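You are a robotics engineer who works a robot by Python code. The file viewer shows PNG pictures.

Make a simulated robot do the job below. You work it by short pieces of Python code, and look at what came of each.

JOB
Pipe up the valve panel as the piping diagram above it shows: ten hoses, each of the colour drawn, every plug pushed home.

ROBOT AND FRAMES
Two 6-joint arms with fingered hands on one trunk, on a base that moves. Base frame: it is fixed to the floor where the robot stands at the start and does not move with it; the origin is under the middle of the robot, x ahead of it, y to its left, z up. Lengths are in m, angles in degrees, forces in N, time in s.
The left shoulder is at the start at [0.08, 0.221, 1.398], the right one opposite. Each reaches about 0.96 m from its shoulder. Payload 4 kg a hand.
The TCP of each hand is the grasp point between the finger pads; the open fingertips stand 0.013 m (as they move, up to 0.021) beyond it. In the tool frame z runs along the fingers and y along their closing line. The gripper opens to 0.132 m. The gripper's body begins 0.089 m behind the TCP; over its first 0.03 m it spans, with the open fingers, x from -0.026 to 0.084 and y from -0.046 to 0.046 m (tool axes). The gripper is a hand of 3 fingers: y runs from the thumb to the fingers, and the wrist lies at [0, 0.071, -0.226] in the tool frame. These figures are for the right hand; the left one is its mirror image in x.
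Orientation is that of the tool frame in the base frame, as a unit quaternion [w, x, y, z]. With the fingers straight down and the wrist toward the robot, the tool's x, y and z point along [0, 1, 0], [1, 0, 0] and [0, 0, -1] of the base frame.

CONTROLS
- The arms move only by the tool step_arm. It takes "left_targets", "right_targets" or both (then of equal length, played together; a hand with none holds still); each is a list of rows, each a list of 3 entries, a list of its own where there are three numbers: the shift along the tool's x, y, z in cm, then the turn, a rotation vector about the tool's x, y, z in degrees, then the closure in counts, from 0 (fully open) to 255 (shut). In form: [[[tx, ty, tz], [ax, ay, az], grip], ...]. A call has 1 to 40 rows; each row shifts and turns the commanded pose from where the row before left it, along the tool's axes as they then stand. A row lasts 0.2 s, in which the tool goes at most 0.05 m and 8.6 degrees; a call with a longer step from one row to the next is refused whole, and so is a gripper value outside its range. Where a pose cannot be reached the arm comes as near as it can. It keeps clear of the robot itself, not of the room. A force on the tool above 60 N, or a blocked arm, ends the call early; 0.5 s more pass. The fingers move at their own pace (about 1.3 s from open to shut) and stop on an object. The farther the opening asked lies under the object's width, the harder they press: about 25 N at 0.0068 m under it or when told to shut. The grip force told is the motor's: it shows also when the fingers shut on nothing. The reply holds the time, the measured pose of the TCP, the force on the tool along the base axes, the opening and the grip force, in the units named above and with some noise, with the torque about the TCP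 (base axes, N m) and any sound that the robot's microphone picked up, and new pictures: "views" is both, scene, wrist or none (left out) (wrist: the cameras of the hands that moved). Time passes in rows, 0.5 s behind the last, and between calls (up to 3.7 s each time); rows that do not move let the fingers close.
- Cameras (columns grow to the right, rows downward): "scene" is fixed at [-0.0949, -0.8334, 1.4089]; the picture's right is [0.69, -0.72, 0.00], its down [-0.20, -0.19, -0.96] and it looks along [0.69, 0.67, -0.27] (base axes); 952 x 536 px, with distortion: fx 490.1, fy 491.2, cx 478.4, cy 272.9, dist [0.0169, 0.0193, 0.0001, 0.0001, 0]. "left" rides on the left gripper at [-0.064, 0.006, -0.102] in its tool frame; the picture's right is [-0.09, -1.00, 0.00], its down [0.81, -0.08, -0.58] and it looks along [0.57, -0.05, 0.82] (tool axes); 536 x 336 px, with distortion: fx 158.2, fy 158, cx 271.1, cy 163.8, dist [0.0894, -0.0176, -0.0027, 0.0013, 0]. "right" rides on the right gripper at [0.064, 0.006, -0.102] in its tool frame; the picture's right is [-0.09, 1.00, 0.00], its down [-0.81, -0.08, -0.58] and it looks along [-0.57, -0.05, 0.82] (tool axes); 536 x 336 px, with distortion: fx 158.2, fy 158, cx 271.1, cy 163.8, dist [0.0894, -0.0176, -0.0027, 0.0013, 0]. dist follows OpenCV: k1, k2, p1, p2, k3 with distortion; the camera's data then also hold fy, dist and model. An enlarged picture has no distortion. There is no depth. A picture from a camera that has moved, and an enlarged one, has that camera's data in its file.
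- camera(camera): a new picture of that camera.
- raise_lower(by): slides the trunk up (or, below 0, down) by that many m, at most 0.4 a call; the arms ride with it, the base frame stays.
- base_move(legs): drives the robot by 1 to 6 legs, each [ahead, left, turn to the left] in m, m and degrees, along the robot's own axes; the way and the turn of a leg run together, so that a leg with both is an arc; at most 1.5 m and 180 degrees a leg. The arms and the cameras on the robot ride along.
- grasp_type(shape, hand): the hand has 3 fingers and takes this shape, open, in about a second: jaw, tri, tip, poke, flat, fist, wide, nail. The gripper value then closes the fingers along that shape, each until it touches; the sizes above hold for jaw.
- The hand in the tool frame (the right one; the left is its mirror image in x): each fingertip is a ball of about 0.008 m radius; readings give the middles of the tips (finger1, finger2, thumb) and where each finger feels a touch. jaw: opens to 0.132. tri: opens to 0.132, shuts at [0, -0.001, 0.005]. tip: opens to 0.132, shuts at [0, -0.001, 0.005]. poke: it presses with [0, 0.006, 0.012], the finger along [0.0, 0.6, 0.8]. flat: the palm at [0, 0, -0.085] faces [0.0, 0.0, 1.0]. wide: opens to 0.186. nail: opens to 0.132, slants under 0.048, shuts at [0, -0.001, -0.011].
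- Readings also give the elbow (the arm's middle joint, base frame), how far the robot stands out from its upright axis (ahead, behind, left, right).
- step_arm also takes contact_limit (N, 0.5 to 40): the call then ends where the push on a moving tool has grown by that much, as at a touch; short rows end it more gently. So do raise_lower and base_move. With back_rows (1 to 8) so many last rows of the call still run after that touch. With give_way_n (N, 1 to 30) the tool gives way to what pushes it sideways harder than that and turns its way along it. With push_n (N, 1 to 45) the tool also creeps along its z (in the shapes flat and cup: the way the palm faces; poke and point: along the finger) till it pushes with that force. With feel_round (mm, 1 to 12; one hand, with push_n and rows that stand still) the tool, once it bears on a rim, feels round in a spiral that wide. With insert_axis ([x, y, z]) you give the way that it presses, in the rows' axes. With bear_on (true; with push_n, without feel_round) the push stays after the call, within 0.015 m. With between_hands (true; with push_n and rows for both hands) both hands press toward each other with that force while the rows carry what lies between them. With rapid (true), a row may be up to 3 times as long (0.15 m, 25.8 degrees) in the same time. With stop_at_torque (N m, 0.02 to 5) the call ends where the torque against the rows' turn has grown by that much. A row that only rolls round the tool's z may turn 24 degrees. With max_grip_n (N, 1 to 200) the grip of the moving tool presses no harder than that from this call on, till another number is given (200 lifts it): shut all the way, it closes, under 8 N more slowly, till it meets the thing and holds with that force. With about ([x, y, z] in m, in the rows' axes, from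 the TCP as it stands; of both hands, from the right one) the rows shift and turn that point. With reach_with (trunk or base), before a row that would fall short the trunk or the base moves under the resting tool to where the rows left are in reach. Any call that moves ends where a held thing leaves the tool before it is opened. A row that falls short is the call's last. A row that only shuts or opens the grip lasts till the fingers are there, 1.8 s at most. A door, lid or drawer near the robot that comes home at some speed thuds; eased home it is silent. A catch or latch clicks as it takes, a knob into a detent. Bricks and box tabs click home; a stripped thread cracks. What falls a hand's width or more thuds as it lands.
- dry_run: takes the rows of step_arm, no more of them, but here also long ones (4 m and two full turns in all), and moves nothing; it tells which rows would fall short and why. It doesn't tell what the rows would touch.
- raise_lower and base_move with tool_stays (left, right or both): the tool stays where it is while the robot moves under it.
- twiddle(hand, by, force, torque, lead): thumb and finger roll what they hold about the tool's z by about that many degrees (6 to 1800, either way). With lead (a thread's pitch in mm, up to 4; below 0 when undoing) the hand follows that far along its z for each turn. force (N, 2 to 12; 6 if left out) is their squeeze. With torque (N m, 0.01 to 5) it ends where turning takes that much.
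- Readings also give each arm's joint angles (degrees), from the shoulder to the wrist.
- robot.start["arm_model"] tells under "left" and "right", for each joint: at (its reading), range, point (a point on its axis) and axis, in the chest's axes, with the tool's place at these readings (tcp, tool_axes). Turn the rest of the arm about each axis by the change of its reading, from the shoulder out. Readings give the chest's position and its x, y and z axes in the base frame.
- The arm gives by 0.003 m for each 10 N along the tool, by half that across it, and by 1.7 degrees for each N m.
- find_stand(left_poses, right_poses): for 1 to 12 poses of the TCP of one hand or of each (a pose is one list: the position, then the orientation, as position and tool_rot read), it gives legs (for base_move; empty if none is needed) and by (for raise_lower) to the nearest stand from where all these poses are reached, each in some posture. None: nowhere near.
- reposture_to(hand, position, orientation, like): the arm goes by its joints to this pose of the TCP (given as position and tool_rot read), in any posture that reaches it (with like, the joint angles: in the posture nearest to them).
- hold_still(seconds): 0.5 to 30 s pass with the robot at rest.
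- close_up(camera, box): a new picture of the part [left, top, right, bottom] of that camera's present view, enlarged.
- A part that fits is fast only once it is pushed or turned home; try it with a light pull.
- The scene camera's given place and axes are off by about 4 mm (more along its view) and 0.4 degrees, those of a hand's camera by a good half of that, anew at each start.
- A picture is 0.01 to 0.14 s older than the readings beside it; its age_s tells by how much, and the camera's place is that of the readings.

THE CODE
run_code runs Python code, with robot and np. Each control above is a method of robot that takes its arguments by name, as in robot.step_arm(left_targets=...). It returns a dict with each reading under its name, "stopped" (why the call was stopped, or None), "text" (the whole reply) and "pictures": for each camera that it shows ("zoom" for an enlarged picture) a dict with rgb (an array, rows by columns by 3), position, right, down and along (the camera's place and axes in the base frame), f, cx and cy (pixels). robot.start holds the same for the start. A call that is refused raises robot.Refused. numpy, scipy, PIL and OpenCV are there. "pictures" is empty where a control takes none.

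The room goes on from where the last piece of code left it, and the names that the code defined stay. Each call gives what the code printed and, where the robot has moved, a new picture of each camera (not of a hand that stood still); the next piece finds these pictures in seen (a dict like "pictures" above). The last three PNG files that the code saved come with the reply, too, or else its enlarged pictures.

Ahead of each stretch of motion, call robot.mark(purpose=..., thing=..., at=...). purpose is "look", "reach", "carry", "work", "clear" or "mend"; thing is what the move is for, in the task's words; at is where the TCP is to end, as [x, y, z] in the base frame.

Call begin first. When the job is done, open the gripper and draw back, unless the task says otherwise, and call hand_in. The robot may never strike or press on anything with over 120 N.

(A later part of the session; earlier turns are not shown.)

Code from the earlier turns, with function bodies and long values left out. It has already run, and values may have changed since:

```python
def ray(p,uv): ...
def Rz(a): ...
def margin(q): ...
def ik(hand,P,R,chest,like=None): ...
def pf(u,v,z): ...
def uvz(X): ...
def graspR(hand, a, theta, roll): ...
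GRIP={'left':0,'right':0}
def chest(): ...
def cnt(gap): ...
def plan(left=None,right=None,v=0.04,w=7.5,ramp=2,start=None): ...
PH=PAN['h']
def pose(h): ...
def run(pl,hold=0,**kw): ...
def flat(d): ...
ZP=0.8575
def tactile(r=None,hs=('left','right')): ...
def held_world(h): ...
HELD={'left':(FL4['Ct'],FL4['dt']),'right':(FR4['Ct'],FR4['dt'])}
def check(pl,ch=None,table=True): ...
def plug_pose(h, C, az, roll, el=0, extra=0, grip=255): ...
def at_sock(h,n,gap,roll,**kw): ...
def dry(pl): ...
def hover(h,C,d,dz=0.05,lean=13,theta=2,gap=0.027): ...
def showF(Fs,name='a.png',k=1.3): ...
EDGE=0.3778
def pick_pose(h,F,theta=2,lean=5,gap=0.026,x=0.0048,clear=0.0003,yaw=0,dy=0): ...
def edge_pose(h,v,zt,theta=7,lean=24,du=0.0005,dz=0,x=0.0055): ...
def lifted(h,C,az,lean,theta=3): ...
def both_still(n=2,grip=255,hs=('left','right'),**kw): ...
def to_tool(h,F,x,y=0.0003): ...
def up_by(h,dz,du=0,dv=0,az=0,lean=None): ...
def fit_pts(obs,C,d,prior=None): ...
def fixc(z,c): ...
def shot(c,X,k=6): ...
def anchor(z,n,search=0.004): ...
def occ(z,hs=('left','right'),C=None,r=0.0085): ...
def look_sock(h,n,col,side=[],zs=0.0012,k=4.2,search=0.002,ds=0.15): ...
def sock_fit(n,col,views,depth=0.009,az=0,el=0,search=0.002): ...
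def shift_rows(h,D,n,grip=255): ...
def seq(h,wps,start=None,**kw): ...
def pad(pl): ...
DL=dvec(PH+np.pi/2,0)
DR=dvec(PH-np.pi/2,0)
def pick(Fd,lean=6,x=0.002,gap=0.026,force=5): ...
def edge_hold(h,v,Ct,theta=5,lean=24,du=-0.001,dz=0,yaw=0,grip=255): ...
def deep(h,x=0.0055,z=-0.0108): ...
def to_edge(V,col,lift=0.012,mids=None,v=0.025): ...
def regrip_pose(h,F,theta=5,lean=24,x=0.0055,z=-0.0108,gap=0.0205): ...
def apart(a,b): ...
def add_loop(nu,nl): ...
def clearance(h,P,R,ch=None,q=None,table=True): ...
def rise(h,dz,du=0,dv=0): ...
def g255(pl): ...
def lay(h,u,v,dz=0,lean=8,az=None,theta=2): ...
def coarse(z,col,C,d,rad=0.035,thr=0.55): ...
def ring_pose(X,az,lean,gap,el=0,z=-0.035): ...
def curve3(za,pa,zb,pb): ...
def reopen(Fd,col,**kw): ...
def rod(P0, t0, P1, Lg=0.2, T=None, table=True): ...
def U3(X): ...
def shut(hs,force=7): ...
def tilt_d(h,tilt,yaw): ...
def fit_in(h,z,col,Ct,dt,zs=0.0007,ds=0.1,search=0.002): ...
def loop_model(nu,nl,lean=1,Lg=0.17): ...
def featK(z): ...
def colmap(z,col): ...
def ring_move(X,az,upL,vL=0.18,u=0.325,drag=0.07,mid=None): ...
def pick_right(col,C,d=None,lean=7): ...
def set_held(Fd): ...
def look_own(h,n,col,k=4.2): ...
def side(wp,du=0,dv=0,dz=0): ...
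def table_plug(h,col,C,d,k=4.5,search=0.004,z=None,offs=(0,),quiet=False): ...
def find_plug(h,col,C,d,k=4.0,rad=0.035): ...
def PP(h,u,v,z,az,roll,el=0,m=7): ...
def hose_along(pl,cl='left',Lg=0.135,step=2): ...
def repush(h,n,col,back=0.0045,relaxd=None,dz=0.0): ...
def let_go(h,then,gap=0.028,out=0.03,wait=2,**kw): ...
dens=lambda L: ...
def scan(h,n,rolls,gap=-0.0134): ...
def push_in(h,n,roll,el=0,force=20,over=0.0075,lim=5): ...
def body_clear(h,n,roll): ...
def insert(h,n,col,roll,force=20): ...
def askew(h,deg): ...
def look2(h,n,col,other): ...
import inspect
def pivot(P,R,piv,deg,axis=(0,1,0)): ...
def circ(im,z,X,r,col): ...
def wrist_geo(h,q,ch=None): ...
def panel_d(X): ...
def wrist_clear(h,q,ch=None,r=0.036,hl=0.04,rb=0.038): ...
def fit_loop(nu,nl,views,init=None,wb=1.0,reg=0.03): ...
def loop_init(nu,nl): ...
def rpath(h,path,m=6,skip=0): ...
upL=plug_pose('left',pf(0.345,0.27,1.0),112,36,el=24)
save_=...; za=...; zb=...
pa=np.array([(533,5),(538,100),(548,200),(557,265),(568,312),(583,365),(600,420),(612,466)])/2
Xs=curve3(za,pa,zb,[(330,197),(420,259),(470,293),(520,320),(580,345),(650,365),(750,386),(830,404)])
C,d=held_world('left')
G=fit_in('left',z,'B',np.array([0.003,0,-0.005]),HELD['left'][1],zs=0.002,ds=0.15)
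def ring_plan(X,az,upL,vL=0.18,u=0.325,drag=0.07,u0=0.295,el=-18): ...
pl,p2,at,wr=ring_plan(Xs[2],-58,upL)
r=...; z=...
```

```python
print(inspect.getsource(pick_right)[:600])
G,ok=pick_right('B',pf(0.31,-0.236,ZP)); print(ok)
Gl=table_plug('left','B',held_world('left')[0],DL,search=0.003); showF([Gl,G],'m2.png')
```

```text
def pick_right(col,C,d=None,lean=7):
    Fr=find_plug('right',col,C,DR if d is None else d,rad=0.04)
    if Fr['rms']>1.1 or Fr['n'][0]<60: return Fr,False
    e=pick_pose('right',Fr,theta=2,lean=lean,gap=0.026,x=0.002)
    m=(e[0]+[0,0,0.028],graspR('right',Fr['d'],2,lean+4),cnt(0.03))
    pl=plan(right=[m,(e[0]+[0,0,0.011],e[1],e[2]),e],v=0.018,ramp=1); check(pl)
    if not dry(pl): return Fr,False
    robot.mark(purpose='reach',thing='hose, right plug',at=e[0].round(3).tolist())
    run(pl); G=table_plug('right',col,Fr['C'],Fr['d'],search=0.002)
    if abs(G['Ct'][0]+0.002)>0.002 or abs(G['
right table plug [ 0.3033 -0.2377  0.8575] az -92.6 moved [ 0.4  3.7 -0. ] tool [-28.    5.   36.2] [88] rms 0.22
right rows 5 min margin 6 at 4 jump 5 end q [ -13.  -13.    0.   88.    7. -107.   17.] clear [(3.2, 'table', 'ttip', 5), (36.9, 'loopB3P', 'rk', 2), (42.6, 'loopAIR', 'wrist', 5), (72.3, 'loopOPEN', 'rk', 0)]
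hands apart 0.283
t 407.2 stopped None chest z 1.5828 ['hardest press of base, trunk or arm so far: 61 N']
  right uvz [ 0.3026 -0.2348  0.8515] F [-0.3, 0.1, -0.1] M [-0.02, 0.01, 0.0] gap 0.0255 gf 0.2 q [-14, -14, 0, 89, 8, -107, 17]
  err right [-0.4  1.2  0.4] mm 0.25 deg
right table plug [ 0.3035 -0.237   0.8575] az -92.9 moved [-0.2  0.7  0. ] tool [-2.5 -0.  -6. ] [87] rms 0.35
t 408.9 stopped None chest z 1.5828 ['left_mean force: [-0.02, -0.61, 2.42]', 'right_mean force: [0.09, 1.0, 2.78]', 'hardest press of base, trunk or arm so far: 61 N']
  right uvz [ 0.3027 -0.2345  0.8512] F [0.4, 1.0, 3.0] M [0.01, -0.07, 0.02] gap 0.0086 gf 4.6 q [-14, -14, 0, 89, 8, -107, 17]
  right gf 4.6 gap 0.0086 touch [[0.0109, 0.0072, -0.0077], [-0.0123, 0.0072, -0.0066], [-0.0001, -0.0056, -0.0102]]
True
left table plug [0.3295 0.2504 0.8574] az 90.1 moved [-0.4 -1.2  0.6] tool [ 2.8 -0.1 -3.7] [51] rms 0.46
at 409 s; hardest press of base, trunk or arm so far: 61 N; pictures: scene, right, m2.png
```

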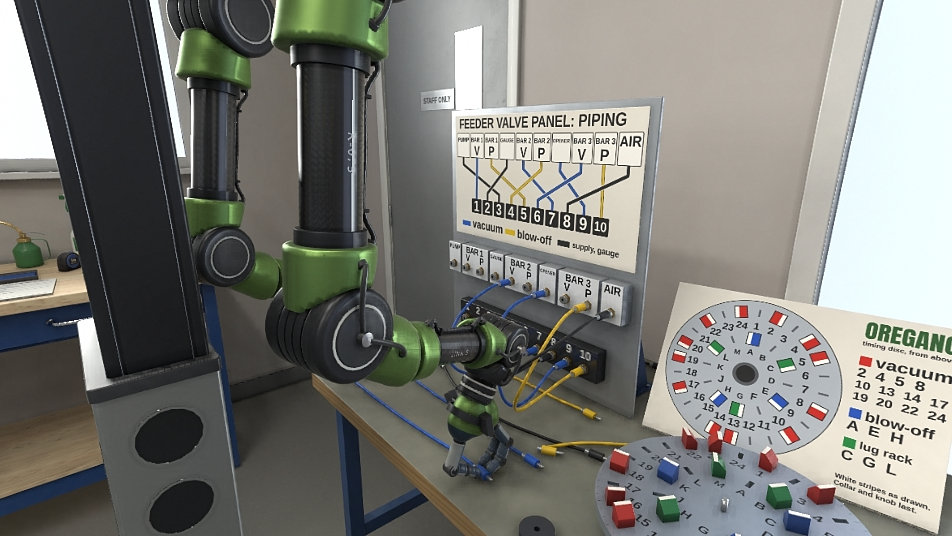

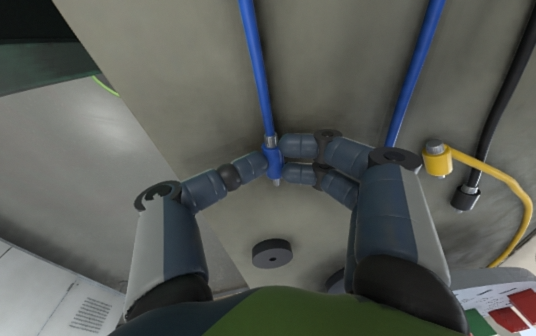

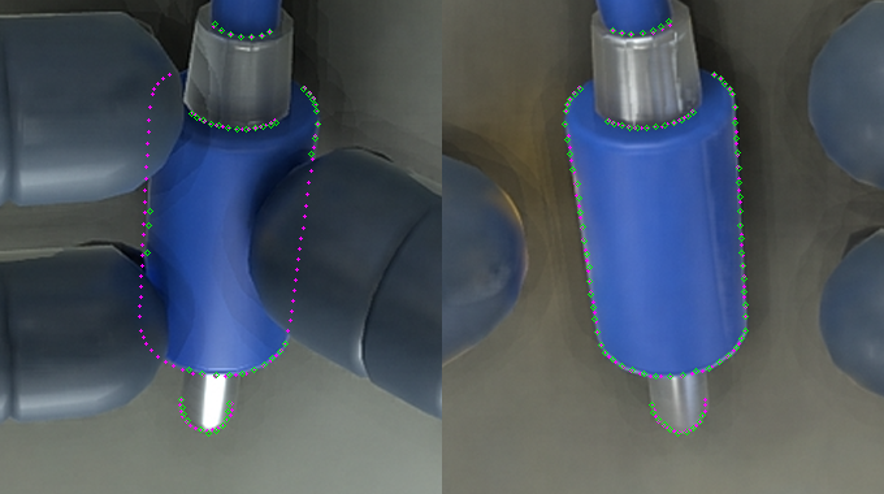

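```python
HELD['left']=(np.array([0.0028,0,-0.0037]),HELD['left'][1])
def study(h,n,tilts,rolls,x=0.003,z=-0.0113,k=5):
    H0=HELD[h]; sx=1 if h=='left' else -1; ch=chest()
    for t in tilts:
        for ro in rolls:
            HELD[h]=(np.array([sx*x,0,z]),tilt_d(h,t,-1)); e=at_sock(h,n,-0.0134,ro); q=ik(h,e[0],e[1],ch,np.array([-10,17,0,58,12,-62,-81.]) if h=='left' else np.array([-29,30,0,68,-10,-101,-66.]))
            if q is None: print(t,ro,'no ik'); continue
            c=[c for c in clearance(h,e[0],e[1],q=q) if c[1]!='s'+n and c[2] not in('wrist','flange2')]; w=wrist_clear(h,q)[0]
            print(t,ro,'m',round(margin(q)),[(a,b,c_) for a,b,c_ in c[:k]],(float(w[0]),)+w[1:])
    HELD[h]=H0
study('left','6',(9,14,20),(53,60,67,74),k=4); study('right','B3V',(2,6,10),(0,4,8,12),k=4)
```

```text
9 53 m 47 [(8.1, 'lowblock', 'fdj'), (13.7, 's5', 'tp'), (15.7, 's4', 'tp'), (18.1, 'p7', 'rd')] (6.2, 'sGAUGE', 'wball')
9 60 m 50 [(8.1, 'lowblock', 'fdj'), (14.9, 's5', 'tp'), (15.4, 's4', 'body1'), (21.1, 'p7', 'rtip')] (11.4, 'sB1P', 'wball')
9 67 m 46 [(8.1, 'lowblock', 'fdj'), (9.5, 's4', 'body1'), (17.0, 's5', 'tp'), (19.5, 's3', 'body1')] (11.1, 'sB1P', 'wball')
9 74 m 36 [(6.3, 's4', 'body1'), (8.1, 'lowblock', 'fdj'), (14.4, 's3', 'body1'), (20.0, 's5', 'tp')] (3.9, 'sB1P', 'wcyl')
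14 53 m 50 [(8.4, 'lowblock', 'fdj'), (16.7, 'p7', 'rd'), (17.2, 's5', 'tp'), (19.7, 's4', 'tp')] (21.2, 'sGAUGE', 'wball')
14 60 m 53 [(8.4, 'lowblock', 'fdj'), (18.3, 's5', 'tp'), (19.8, 'p7', 'rtip'), (21.5, 's4', 'body1')] (25.2, 'sGAUGE', 'wball')
14 67 m 51 [(8.4, 'lowblock', 'fdj'), (16.8, 's4', 'body1'), (20.2, 's5', 'tp'), (21.3, 'p7', 'rtip')] (27.1, 'sB1P', 'wball')
14 74 m 43 [(8.4, 'lowblock', 'fdj'), (14.4, 's4', 'body1'), (22.3, 's3', 'body1'), (22.9, 'p7', 'rtip')] (23.1, 'sB1P', 'wcyl')
20 53 m 54 [(8.8, 'lowblock', 'fdj'), (15.2, 'p7', 'rd'), (19.0, 's5', 'tdj'), (21.9, 's7', 'fd')] (30.0, 'pB2V', 'wball')
20 60 m 57 [(8.8, 'lowblock', 'fdj'), (18.3, 'p7', 'rtip'), (22.3, 's5', 'tdj'), (23.4, 'loopB2V', 'rd')] (41.7, 'sGAUGE', 'wball')
20 67 m 56 [(8.8, 'lowblock', 'fdj'), (19.8, 'p7', 'rtip'), (24.2, 's5', 'tp'), (24.9, 'loopB2V', 'rtip')] (46.5, 'sB1P', 'wball')
20 74 m 49 [(8.8, 'lowblock', 'fdj'), (21.4, 'p7', 'rtip'), (23.6, 'table', 'tk'), (24.1, 's4', 'body1')] (45.5, 'sB1P', 'wcyl')
2 0 m 4 [(-4.3, 'pOPEN', 'fm1'), (-3.2, 'sOPEN', 'fm1'), (1.0, 'loopOPEN', 'rm1'), (2.1, 'pB3P', 'tk')] (23.3, 'plate', 'wcyl')
2 4 m 4 [(-1.8, 'pB3P', 'tk'), (-1.6, 'pOPEN', 'fm1'), (-1.4, 'sOPEN', 'fdj'), (3.3, 'loopOPEN', 'rm1')] (23.5, 'plate', 'wcyl')
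2 8 m 5 [(-5.7, 'pB3P', 'tk'), (-0.2, 'sOPEN', 'fdj'), (0.2, 'pOPEN', 'fdj'), (3.8, 'sB3P', 'tk')] (23.7, 'plate', 'wcyl')
2 12 m 6 [(-9.5, 'pB3P', 'tk'), (1.5, 'sOPEN', 'fdj'), (2.0, 'pOPEN', 'fdj'), (2.9, 'sB3P', 'tk')] (23.9, 'plate', 'wcyl')
6 0 m 5 [(-3.9, 'pOPEN', 'fm1'), (-2.5, 'sOPEN', 'fm1'), (0.2, 'loopOPEN', 'rm1'), (1.8, 'pB3P', 'tk')] (38.7, 'plate', 'wcyl')
6 4 m 6 [(-2.1, 'pB3P', 'tk'), (-1.9, 'pOPEN', 'rm1'), (-1.1, 'sOPEN', 'fdj'), (2.4, 'loopOPEN', 'rm1')] (38.8, 'plate', 'wcyl')
6 8 m 7 [(-6.0, 'pB3P', 'tk'), (-0.0, 'pOPEN', 'rdj'), (0.2, 'sOPEN', 'fdj'), (4.8, 'loopOPEN', 'rdj')] (38.9, 'plate', 'wcyl')
6 12 m 8 [(-9.8, 'pB3P', 'tk'), (1.4, 'pOPEN', 'rdj'), (1.9, 'sOPEN', 'fdj'), (3.8, 'loopB3P', 'tk')] (39.0, 'plate', 'wcyl')
10 0 m 7 [(-4.0, 'pOPEN', 'rm1'), (-1.8, 'sOPEN', 'fm1'), (-0.4, 'loopOPEN', 'rm1'), (1.4, 'pB3P', 'tk')] (51.2, 'plate', 'wball')
10 4 m 8 [(-2.5, 'pB3P', 'tk'), (-2.4, 'pOPEN', 'rm1'), (-0.8, 'sOPEN', 'fdj'), (1.5, 'loopOPEN', 'rm1')] (51.2, 'plate', 'wball')
10 8 m 9 [(-6.4, 'pB3P', 'tk'), (-0.5, 'pOPEN', 'rdj'), (0.6, 'sOPEN', 'fdj'), (4.0, 'loopOPEN', 'rm1')] (51.2, 'plate', 'wball')
10 12 m 10 [(-10.1, 'pB3P', 'tk'), (0.8, 'pOPEN', 'rdj'), (2.3, 'loopB3P', 'tk'), (2.4, 'sOPEN', 'fdj')] (51.2, 'plate', 'wball')
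at 409 s; hardest press of base, trunk or arm so far: 61 N; pictures: none, as the robot has not moved
```

```python
V={'left':0.180,'right':0.180-0.4872}
Fd=to_edge(V,'B')
if Fd and all(F['rms']<1.1 and abs(uvz(F['C'])[0]-EDGE)<0.005 for F in Fd.values()):
    Fd2=reopen(Fd,'B',x={'left':0.0028,'right':0.0028},theta={'left':17,'right':6},z={'left':-0.0115,'right':-0.0106}); showF(list(Fd.values())+list(Fd2.values()),'m2.png')
elif Fd: showF(list(Fd.values()),'m2.png')
```

```text
left rows 6 min margin 13 at 0 jump 6 end q [  7. -35.   0. 103.  -4. -84.  -4.] clear [(5.0, 'table', 'ttip', 0), (204.5, 'loopB2V', 'cam', 3), (239.7, 'sPUMP', 'wrist', 0), (241.7, 'sB1V', 'wrist', 0)]
right rows 6 min margin 8 at 0 jump 8 end q [  0. -34.   0. 102.  -2. -84.   3.] clear [(3.4, 'table', 'ttip', 0), (42.8, 'loopAIR', 'wrist', 0), (47.4, 'loopB3P', 'rk', 0), (71.0, 'disc', 'fk', 6)]
hands apart 0.303
t 410.2 stopped stopped in row 5 (left hand): the held thing left the tool; the commanded pose is now the measured one chest z 1.5843 ['hardest press of base, trunk or arm so far: 61 N', 'stopped in row 5 (left hand): the held thing left the tool; the commanded pose is now the measured one']
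  left uvz [0.3464 0.2175 0.8653] F [0.4, -0.7, -0.5] M [-0.03, 0.0, 0.0] gap 0.0 gf 4.7 q [18, -26, 0, 101, -9, -97, -15]
  right uvz [ 0.3304 -0.2636  0.8608] F [0.8, 0.1, 0.3] M [-0.01, 0.04, 0.0] gap 0.0082 gf 4.9 q [-10, -24, 0, 98, 4, -101, 13]
  err left [32.9 36.7 10.9] mm 8.88 deg
  err right [48.  36.5  8.6] mm 10.48 deg
  left gf 4.7 gap 0.0 touch None
  right gf 4.9 gap 0.0082 touch [[0.0094, 0.0073, -0.0061], [-0.0116, 0.0067, -0.007], [-0.0005, -0.0053, -0.0103]]
left table plug [0.3769 0.182  0.8575] az 88.7 moved [0.2 2.  0. ] tool [-35.2 -31.6  -2.1] [3] rms 0.14
right table plug [ 0.3789 -0.3114  0.8575] az -90.2 moved [-2.6 -4.   0. ] tool [-50.  -46.   -5.7] [2] rms 0.04
t 413.3 stopped None chest z 1.5835 ['hardest press of base, trunk or arm so far: 61 N']
  left uvz [0.3727 0.182  0.8472] F [0.3, -0.7, 0.3] M [-0.01, 0.0, 0.05] gap 0.0202 gf 0.2 q [-15, -33, 0, 99, -9, -85, 25]
  right uvz [ 0.3732 -0.3091  0.8473] F [-0.2, -0.4, 0.0] M [0.0, 0.0, -0.02] gap 0.0202 gf 0.1 q [-2, -34, 0, 101, -4, -83, 6]
  err left [-1.1 -0.5  0.6] mm 0.28 deg
  err right [-1.1  0.7 -0.2] mm 0.57 deg
left table plug [0.378  0.1866 0.8575] az 89.8 moved [-1.3  4.8  0. ] tool [ 7.7 -0.7 -9.8] [2] rms 0.05
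right table plug [ 0.3777 -0.3152  0.8575] az -89.5 moved [-1.9 -3.6 -0. ] tool [ -7.1   0.1 -10.5] [3] rms 0.12
at 413 s; hardest press of base, trunk or arm so far: 61 N; pictures: scene, right, left, m2.png
```

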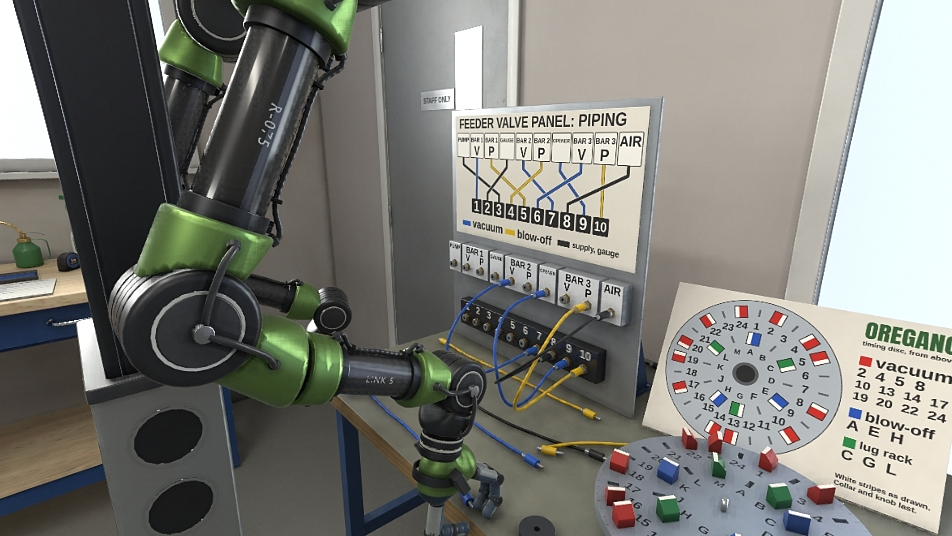

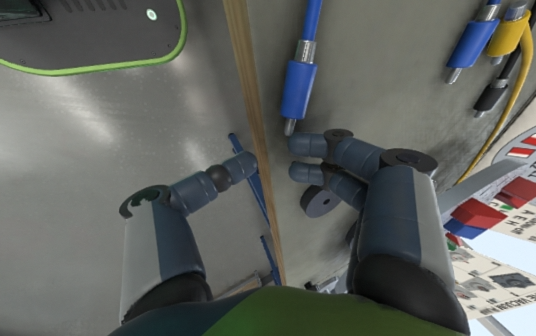

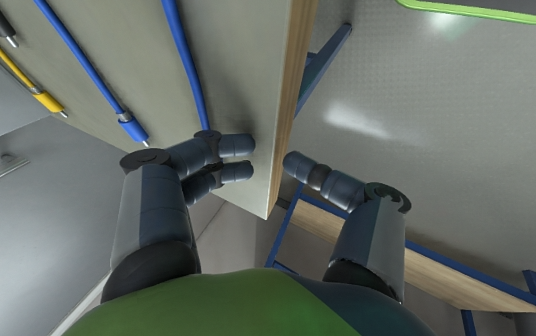

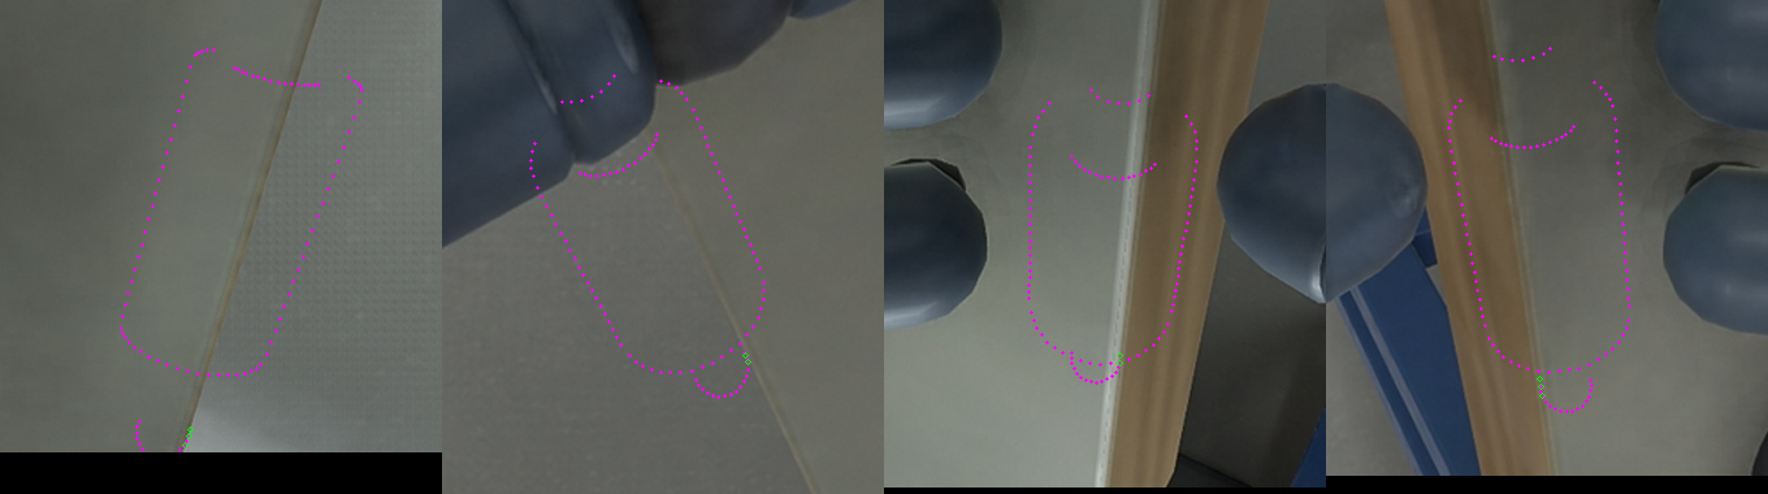

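```python
src=inspect.getsource(to_edge).replace("r=run(pl); tactile(hs=list(V))","r=run(pl); tactile(hs=list(V))\n    if r['stopped']: return None")
exec(src)
def okfit(F,n=40): return F['rms']<1.15 and F['n'][0]>=n
Fr=find_plug('right','B',pf(0.355,-0.272,ZP),DR,k=2.5,rad=0.03)
zl=shot('left',pf(0.335,0.2,ZP),2.5); zs=shot('scene',pf(0.335,0.2,ZP),6); save_(zl,'m1.png',2); save_(zs,'m3.png',1); showF([Fr],'m2.png')
def on_table(z,p,zz=ZP):
    o_,v=ray(z,np.array(p,float)); return o_+v*(zz-o_[2])/v[2]
```

```text
right table plug [ 0.3585 -0.2659  0.8576] az -104.0 moved [-0.1  1.   0.1] tool [42.7 17.6 -7.7] [71] rms 0.54
at 413 s; hardest press of base, trunk or arm so far: 61 N; pictures: m1.png, m3.png, m2.png
```

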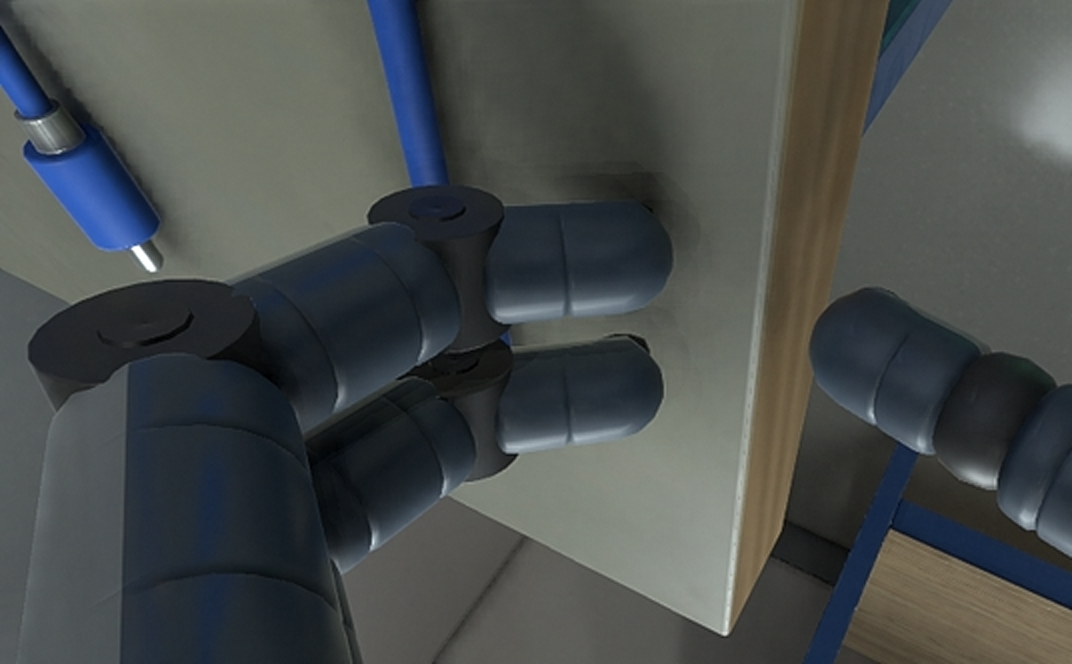

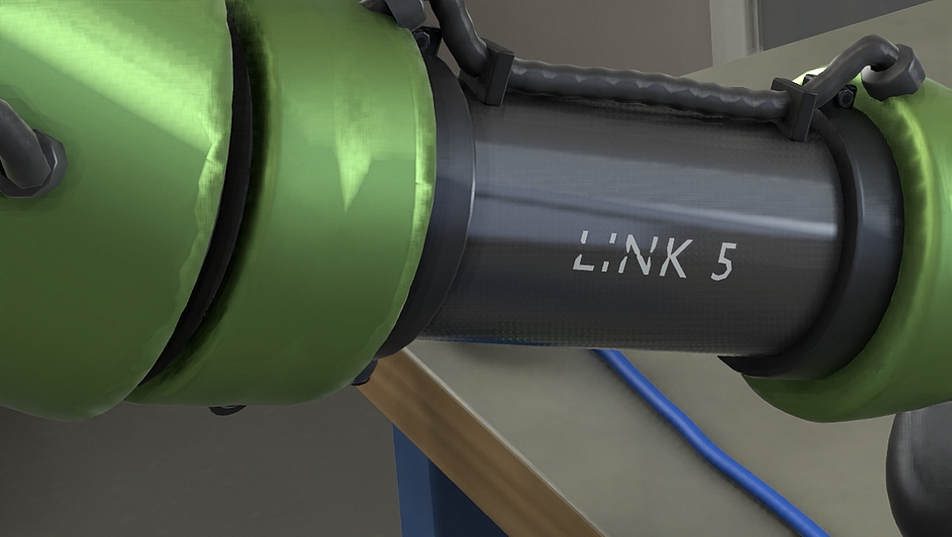

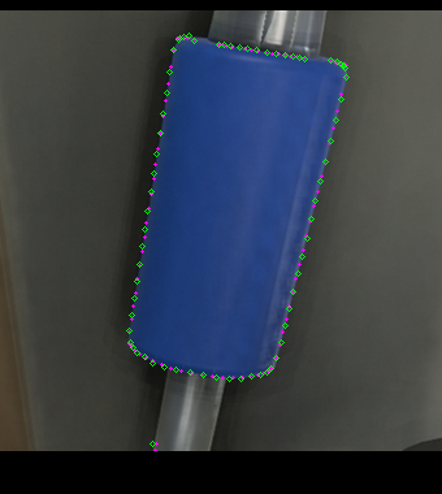

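```python
ph=[on_table(zl,np.array(p)/2,0.855) for p in[(392,3),(428,180)]]; print([uvz(p) for p in ph]); dh=flat(ph[1]-ph[0])
v_=0.222; Cl=ph[1]+dh*(v_-uvz(ph[1])[1])/abs((Rz(PH).T@dh)[1]); Cl[2]=ZP; print(uvz(Cl))
hvL=hover('left',Cl,DL,dz=0.022,lean=11,gap=0.027); e=pick_pose('right',Fr,theta=2,lean=7,gap=0.022,x=0.002)
def up_(h,dz,**k): w=rise(h,dz,**k); return (w[0],w[1],GRIP[h])
pl=plan(left=[up_('left',0.028,du=0.002),hvL],right=[up_('right',0.024,du=0.002),(e[0]+[0,0,0.026],graspR('right',Fr['d'],2,11),e[2])],v=0.02,ramp=1); check(pl)
if dry(pl):
    robot.mark(purpose='mend',thing='blue hose, plugs to be taken again',at=hvL[0].round(3).tolist())
    run(pl); Fl=find_plug('left','B',Cl,DL); Fr=table_plug('right','B',Fr['C'],Fr['d'],search=0.003); showF([Fl,Fr],'m2.png')
```

```text
[array([0.3254, 0.1438, 0.855 ]), array([0.3218, 0.1736, 0.855 ])]
[0.3158 0.222  0.8575]
left rows 7 min margin 8 at 7 jump 13 end q [  15.  -19.    0.   98.   -9. -107.  -14.] clear [(1.1, 'table', 'rtip', 0), (179.0, 'loopB2V', 'cam', 7), (233.1, 'sB1V', 'wrist', 7), (235.3, 'sPUMP', 'wrist', 7)]
right rows 7 min margin 11 at 7 jump 6 end q [  -9.  -25.    0.  102.   10. -104.   24.] clear [(3.7, 'table', 'rtip', 0), (69.1, 'disc', 'fk', 1), (99.5, 'loopB3P', 'rk', 7), (120.4, 'loopAIR', 'wrist', 7)]
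hands apart 0.287
t 415.3 stopped None chest z 1.5825 ['hardest press of base, trunk or arm so far: 61 N']
  left uvz [0.3159 0.2195 0.8799] F [-0.9, 0.1, 0.3] M [0.01, 0.0, 0.02] gap 0.0253 gf 0.0 q [15, -20, 0, 99, -9, -106, -14]
  right uvz [ 0.3565 -0.2643  0.8774] F [0.3, 0.4, 0.1] M [-0.03, 0.05, 0.01] gap 0.0202 gf 0.2 q [-9, -26, 0, 102, 10, -103, 24]
  err left [0.  1.5 0.4] mm 0.61 deg
  err right [0.4 0.2 0.6] mm 0.42 deg
left table plug [0.3212 0.2186 0.8574] az 87.2 moved [-0.4 -3.  -0.1] tool [-1.6 -9.5 21. ] [88] rms 0.49
right table plug [ 0.3593 -0.2664  0.8576] az -104.1 moved [-0.8 -0.4 -0.1] tool [-2.  -6.  19.2] [89] rms 0.34
at 415 s; hardest press of base, trunk or arm so far: 61 N; pictures: scene, right, left, m2.png
```

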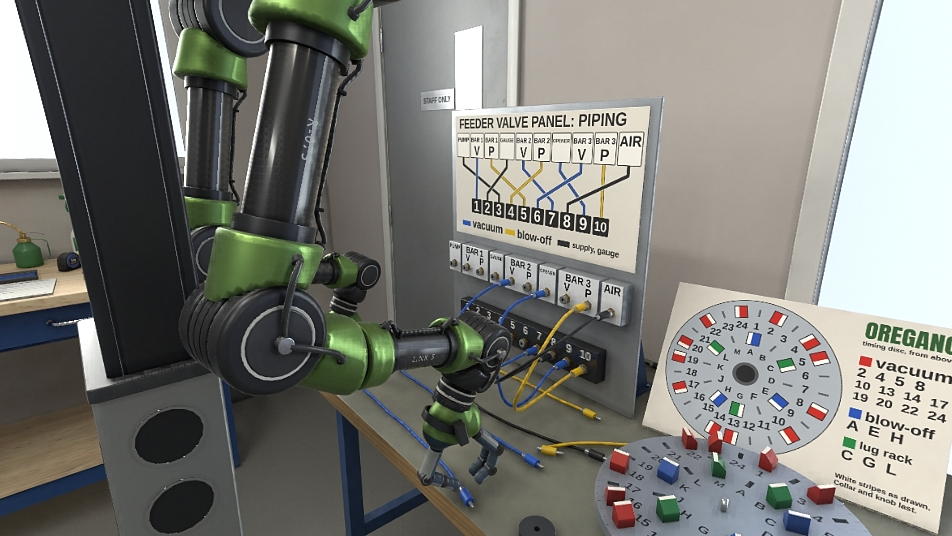

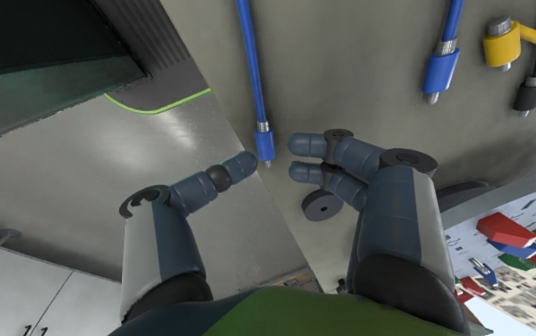

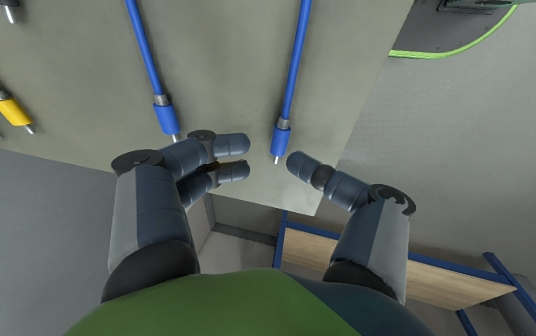

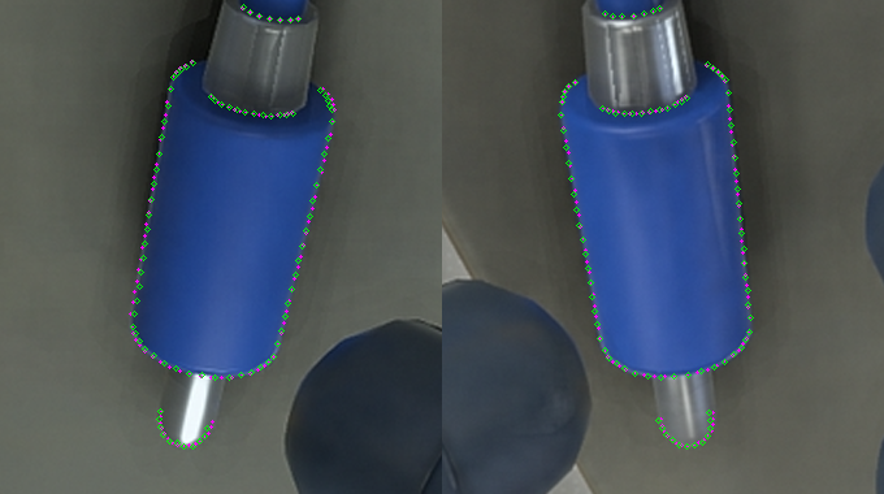

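```python
robot.mark(purpose='mend',thing='blue hose, both plugs taken again',at=Fl['C'].round(3).tolist())
ok=pick({'left':Fl,'right':Fr},lean=6,gap=0.022); print(ok); Fd=Fd2=None
if ok:
    V={'left':0.200,'right':0.200-0.4872}
    Fd=to_edge(V,'B',lift=0.007)
    if Fd and all(okfit(F) and abs(uvz(F['C'])[0]-EDGE)<0.005 for F in Fd.values()):
        Fd2=reopen(Fd,'B',x={'left':0.0028,'right':0.0028},theta={'left':17,'right':6},z={'left':-0.0115,'right':-0.0106}); showF(list(Fd.values())+list(Fd2.values()),'m2.png')
    elif Fd: showF(list(Fd.values()),'m2.png')
```

```text
left rows 4 min margin 6 at 2 jump 3 end q [  13.  -15.    0.   90.  -11. -107.  -15.] clear [(2.9, 'table', 'ttip', 4), (175.0, 'loopB2V', 'wrist', 4), (215.7, 'sB1V', 'wrist', 4), (218.2, 'sPUMP', 'wrist', 4)]
right rows 4 min margin 8 at 2 jump 3 end q [  -6.  -21.    0.   94.   10. -105.   21.] clear [(2.9, 'table', 'ttip', 4), (92.1, 'loopAIR', 'wrist', 4), (93.9, 'loopB3P', 'wrist', 4), (97.4, 'disc', 'fk', 3)]
hands apart 0.307
t 417.1 stopped None chest z 1.5825 ['hardest press of base, trunk or arm so far: 61 N']
  left uvz [0.3209 0.2165 0.8504] F [-0.1, 0.8, 1.2] M [0.0, 0.03, 0.0] gap 0.0236 gf 0.1 q [13, -16, 0, 90, -11, -106, -15]
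  right uvz [ 0.3576 -0.2653  0.8507] F [0.5, 0.1, 1.0] M [-0.01, -0.02, -0.04] gap 0.0213 gf 0.1 q [-6, -22, 0, 94, 10, -105, 21]
  err left [-0.6 -0.3 -0. ] mm 0.18 deg
  err right [ 0.2 -0.4  0.2] mm 0.34 deg
t 419.7 stopped None chest z 1.5826 ['left_mean force: [0.35, -1.6, 3.3]', 'right_mean force: [0.31, 0.23, 3.32]', 'hardest press of base, trunk or arm so far: 61 N']
  left uvz [0.3205 0.2167 0.8497] F [0.7, -1.3, 2.8] M [0.04, 0.01, -0.04] gap 0.0104 gf 4.6 q [13, -16, 0, 90, -11, -106, -15]
  right uvz [ 0.3578 -0.2652  0.8501] F [0.1, -0.2, 3.6] M [-0.03, 0.0, -0.01] gap 0.0099 gf 5.6 q [-6, -22, 0, 94, 10, -105, 21]
  left gf 4.6 gap 0.0104 touch [[-0.0087, 0.0067, -0.0105], [0.011, 0.0065, -0.0088], [-0.0001, -0.0072, -0.0113]]
  right gf 5.6 gap 0.0099 touch [[0.011, 0.0068, -0.01], [-0.0117, 0.0066, -0.0092], [-0.0001, -0.007, -0.011]]
True
left rows 6 min margin 8 at 0 jump 6 end q [ 17. -33.   0. 102.  -7. -83. -12.] clear [(2.1, 'table', 'ttip', 0), (174.6, 'loopB2V', 'wrist', 0), (216.3, 'sB1V', 'wrist', 0), (218.8, 'sPUMP', 'wrist', 0)]
right rows 6 min margin 10 at 0 jump 5 end q [ -9. -34.   0. 102.   0. -84.  11.] clear [(2.5, 'table', 'ttip', 0), (89.8, 'disc', 'fk', 4), (91.3, 'loopAIR', 'wrist', 0), (93.1, 'loopB3P', 'wrist', 0)]
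hands apart 0.304
left hand would fall short: row 5 (row 5: the arm would meet the robot's body; short by 0.003 m and 2.0 degrees; no clear posture reaches the last pose from here; it does with the base 0.071 m ahead and 0.071 to the left; it does with the tool turned by [1.0, 15.0, 1.0] degrees about the base axes; with reach_with the robot looks for a place from which the rows are in reach)
left fingertips at the last pose, as now bent (base frame): [[0.393, 0.083, 0.866], [0.395, 0.106, 0.867], [0.369, 0.097, 0.858]]
right fingertips at the last pose, as now bent (base frame): [[0.344, -0.374, 0.866], [0.341, -0.398, 0.867], [0.318, -0.383, 0.857]]
at 420 s; hardest press of base, trunk or arm so far: 61 N; pictures: scene, right, left
```

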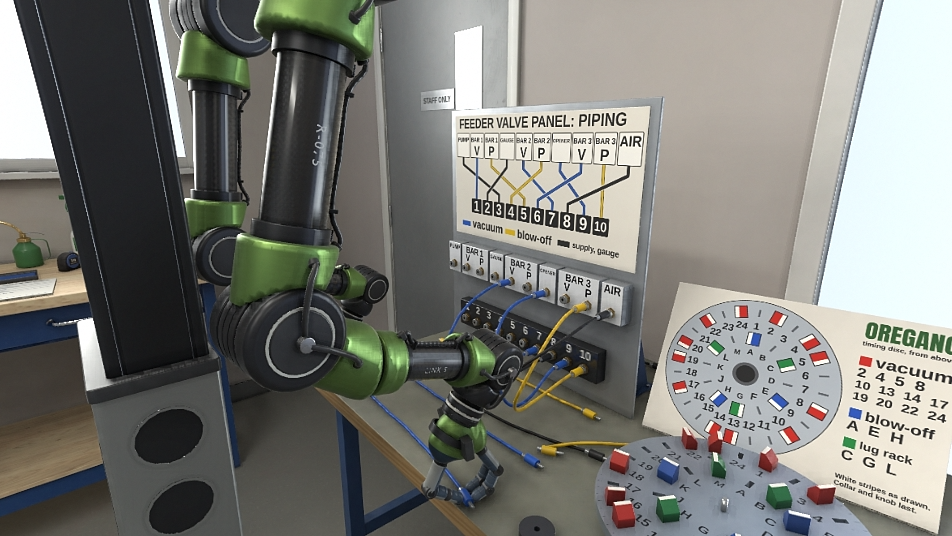

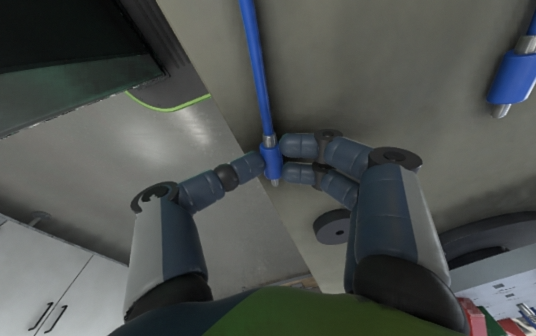

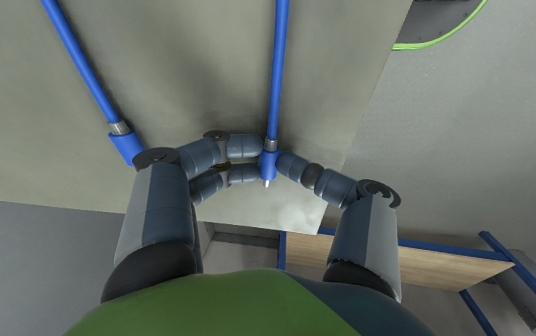

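```python
def refit(h,col,zs=0.0015):
    C,d=held_world(h); z=shot(h,C,4.2); G=fit_in(h,z,col,HELD[h][0],HELD[h][1],zs=zs,ds=0.1); print(h,(G['Ct']*1000).round(1),'tilt %.1f yaw %.1f rms %.2f'%(G['tilt'],G['yaw'],G['rms']),G['n'])
    if okfit(G): HELD[h]=(G['Ct'],G['dt'])
    return G
for h in('left','right'): HELD[h]=(np.r_[HELD[h][0][:2],-0.008],HELD[h][1]); refit(h,'B')
V={'left':0.180,'right':0.180-0.4872}
Fd=to_edge(V,'B',lift=0.007)
if Fd and all(okfit(F) and abs(uvz(F['C'])[0]-EDGE)<0.005 for F in Fd.values()):
    Fd2=reopen(Fd,'B',x={'left':0.0028,'right':0.0028},theta={'left':17,'right':6},z={'left':-0.0115,'right':-0.0106}); showF(list(Fd.values())+list(Fd2.values()),'m2.png')
elif Fd: showF(list(Fd.values()),'m2.png')
```

```text
left [ 4.  -0.3 -6.5] tilt 2.1 yaw 0.4 rms 0.37 [60]
right [-0.8  0.1 -8.3] tilt 2.7 yaw 0.9 rms 0.37 [60]
left rows 6 min margin 8 at 0 jump 6 end q [  7. -34.   0. 102.  -4. -84.  -3.] clear [(2.1, 'table', 'ttip', 0), (174.6, 'loopB2V', 'wrist', 0), (216.3, 'sB1V', 'wrist', 0), (218.8, 'sPUMP', 'wrist', 0)]
right rows 6 min margin 10 at 0 jump 6 end q [  1. -34.   0. 102.  -2. -84.   2.] clear [(2.5, 'table', 'ttip', 0), (69.0, 'disc', 'fk', 5), (91.3, 'loopAIR', 'wrist', 0), (93.1, 'loopB3P', 'wrist', 0)]
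hands apart 0.303
t 421.4 stopped None chest z 1.5842 ['hardest press of base, trunk or arm so far: 61 N']
  left uvz [0.3739 0.1768 0.852 ] F [0.3, 0.3, 4.2] M [0.0, -0.02, 0.02] gap 0.0091 gf 4.8 q [7, -34, 0, 102, -4, -83, -4]
  right uvz [ 0.3748 -0.3074  0.8511] F [0.0, 0.3, 5.7] M [0.04, 0.0, 0.0] gap 0.0093 gf 5.2 q [2, -35, 0, 102, -2, -83, 1]
  err left [-0.2  0.4  0. ] mm 0.35 deg
  err right [-1.3 -0.3  0.7] mm 0.45 deg
  left gf 4.8 gap 0.0091 touch [[-0.0093, 0.006, -0.0068], [0.013, 0.0057, -0.0071], [0.0, -0.0055, -0.0099]]
  right gf 5.2 gap 0.0093 touch [[0.0127, 0.0061, -0.0093], [-0.0112, 0.0056, -0.0074], [0.0003, -0.0058, -0.0103]]
left table plug [0.3767 0.1796 0.8574] az 91.6 moved [ 0.1 -0.4 -0.1] tool [ 3.1 -0.3 -5.9] [52] rms 0.55
right table plug [ 0.3775 -0.3079  0.8575] az -92.1 moved [-0.8 -0.7 -0. ] tool [-0.9  0.1 -6.8] [56] rms 0.43
t 423.5 stopped None chest z 1.5839 ['hardest press of base, trunk or arm so far: 61 N']
  left uvz [0.3723 0.18   0.8468] F [-0.3, -0.4, 0.2] M [0.03, 0.01, 0.0] gap 0.0203 gf 0.0 q [-16, -32, 0, 98, -7, -86, 28]
  right uvz [ 0.3719 -0.3064  0.8479] F [0.0, -0.3, 0.4] M [-0.05, 0.0, 0.01] gap 0.021 gf 0.1 q [-5, -34, 0, 101, -3, -83, 11]
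  err left [-0.7 -0.4  0.2] mm 0.38 deg
  err right [0.1 0.  0.5] mm 0.42 deg
left table plug [0.3771 0.1789 0.8574] az 91.0 moved [-0.9 -0.5 -0.1] tool [  2.5  -0.  -11.4] [80] rms 0.82
right table plug [ 0.377  -0.3086  0.8575] az -91.5 moved [-0.8 -0.6  0. ] tool [ -3.6  -0.7 -10.4] [89] rms 0.32
at 424 s; hardest press of base, trunk or arm so far: 61 N; pictures: scene, right, left, m2.png
```

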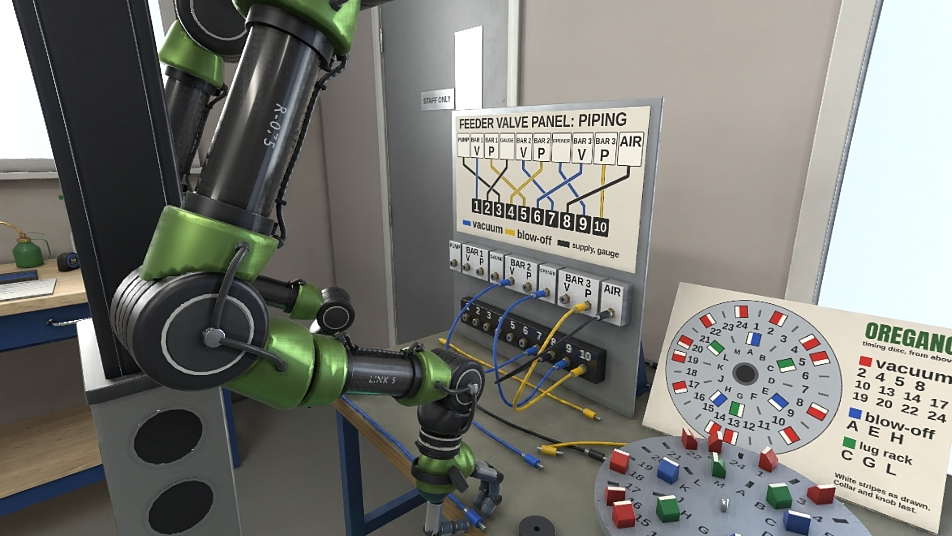

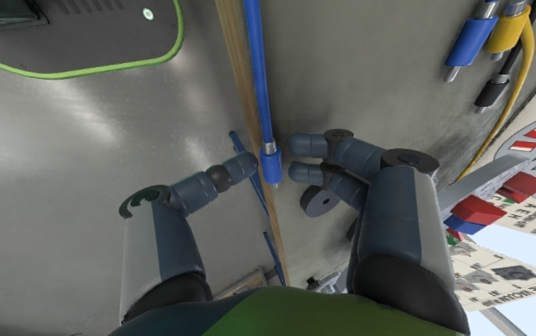

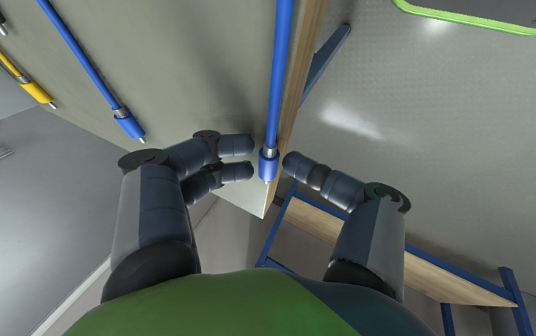

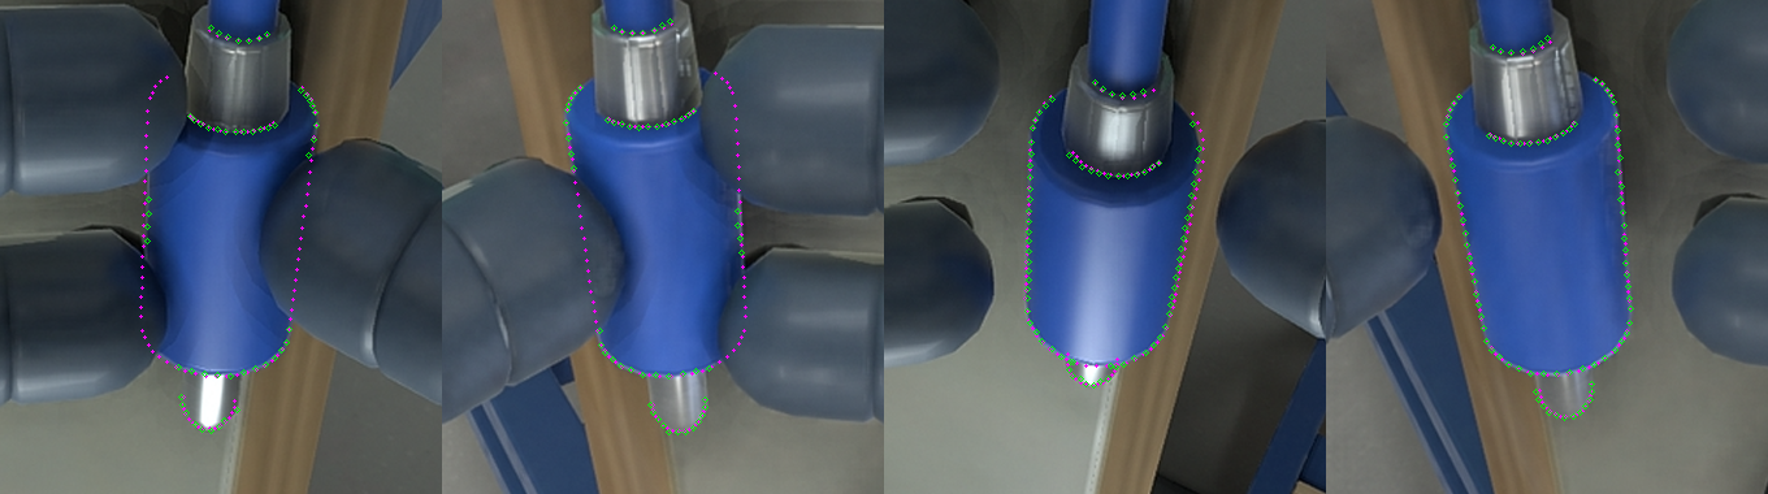

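```python
Fd2['right']['Ct'][0]+=0.0008; set_held(Fd2); print(HELD)
DXR=-0.0008
Pr0,Rr0=pose('right'); st={'left':pose('left'),'right':(Pr0+Rr0[:,0]*DXR,Rr0)}
rollL=62
wl=[side(rise('left',0.025),dv=-0.004),PP('left',0.355,0.155,0.95,82,28,10),PP('left',0.29,0.135,0.985,58,38,10),PP('left',0.19,0.10,0.975,28,50,4),PP('left',0.10,0.04,0.947,6,60,0),at_sock('left','6',0.02,rollL),at_sock('left','6',0.007,rollL)]
wr=[side(rise('right',0.025),dv=0.004),PP('right',0.365,-0.28,0.95,-88,28,12),PP('right',0.355,-0.235,1.0,-86,36,20),PP('right',0.345,-0.16,1.04,-82,44,24),PP('right',0.335,-0.09,1.06,-78,48,24),PP('right',0.33,-0.06,1.065,-75,50,24),PP('right',0.328,-0.057,1.065,-75,50,24)]
pl=g255(plan(left=wl,right=wr,v=0.025,w=6,start=st)); check(pl,table=False); print(dry(pl))
hose_along(pl,'left',step=3); hose_along(pl,'right',step=3)
```

```text
{'left': (array([ 0.0025,  0.0003, -0.0112]), array([ 0.9522, -0.0087,  0.3055])), 'right': (array([-0.0028,  0.0003, -0.01  ]), array([-0.994 , -0.0087,  0.1094]))}
left rows 25 min margin 13 at 5 jump 12 end q [ -3.  10.   0.  64.  22. -60. -82.] clear [(16.8, 's6', 'ftip', 25), (22.7, 'loopB2V', 'rtip', 24), (24.0, 'p7', 'rtip', 25), (28.2, 'lowblock', 'fdj', 25)]
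right rows 25 min margin 7 at 18 jump 9 end q [ -81.  -18.    0.  117.  -24. -107.   59.] clear [(70.5, 'disc', 'fk', 0), (112.9, 'loopB3P', 'rk', 5), (116.7, 'loopAIR', 'rk', 7), (133.0, 'loopB2V', 'rdj', 25)]
hands apart 0.123
True
2 span 0.439 mid [ 0.348 -0.066  0.856] M tool [-0. 13.  0.] loop 0.172 B2V
5 span 0.398 mid [ 0.383 -0.068  0.857] M tool [-3. 17. 10.] loop 0.172 B3P
8 span 0.361 mid [ 0.371 -0.062  0.865] M tool [-4. 22. 13.] loop 0.160 B3P
11 span 0.325 mid [ 0.365 -0.054  0.867] M tool [-6. 22. 18.] loop 0.136 B2V
14 span 0.293 mid [ 0.356 -0.043  0.869] M tool [-7. 20. 22.] loop 0.107 B2V
17 span 0.268 mid [ 0.339 -0.029  0.868] M tool [-8. 17. 26.] loop 0.077 B2V
20 span 0.268 mid [ 0.315 -0.017  0.867] M tool [-9. 15. 27.] loop 0.055 B2V
23 span 0.289 mid [ 0.285 -0.032  0.866] M tool [-8. 14. 26.] loop 0.018 B2V
2 span 0.439 mid [ 0.347 -0.062  0.856] M tool [  0. -12.  -0.] loop 0.168 B2V
5 span 0.398 mid [ 0.378 -0.056  0.857] M tool [ -1. -15. -10.] loop 0.168 B3P
8 span 0.361 mid [ 0.355 -0.046  0.861] M tool [ -1. -20. -13.] loop 0.160 B3P
11 span 0.325 mid [ 0.347 -0.033  0.862] M tool [ -2. -21. -19.] loop 0.143 B2V
14 span 0.293 mid [ 0.347 -0.012  0.869] M tool [ -3. -17. -26.] loop 0.115 B2V
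17 span 0.268 mid [0.341 0.021 0.883] M tool [ -3. -13. -27.] loop 0.095 B2V
20 span 0.270 mid [0.312 0.052 0.894] M tool [ -2. -15. -23.] loop 0.081 B2V
23 span 0.291 mid [0.272 0.049 0.9  ] M tool [ -2. -24. -20.] loop 0.042 B2V
at 424 s; hardest press of base, trunk or arm so far: 61 N; pictures: scene
```

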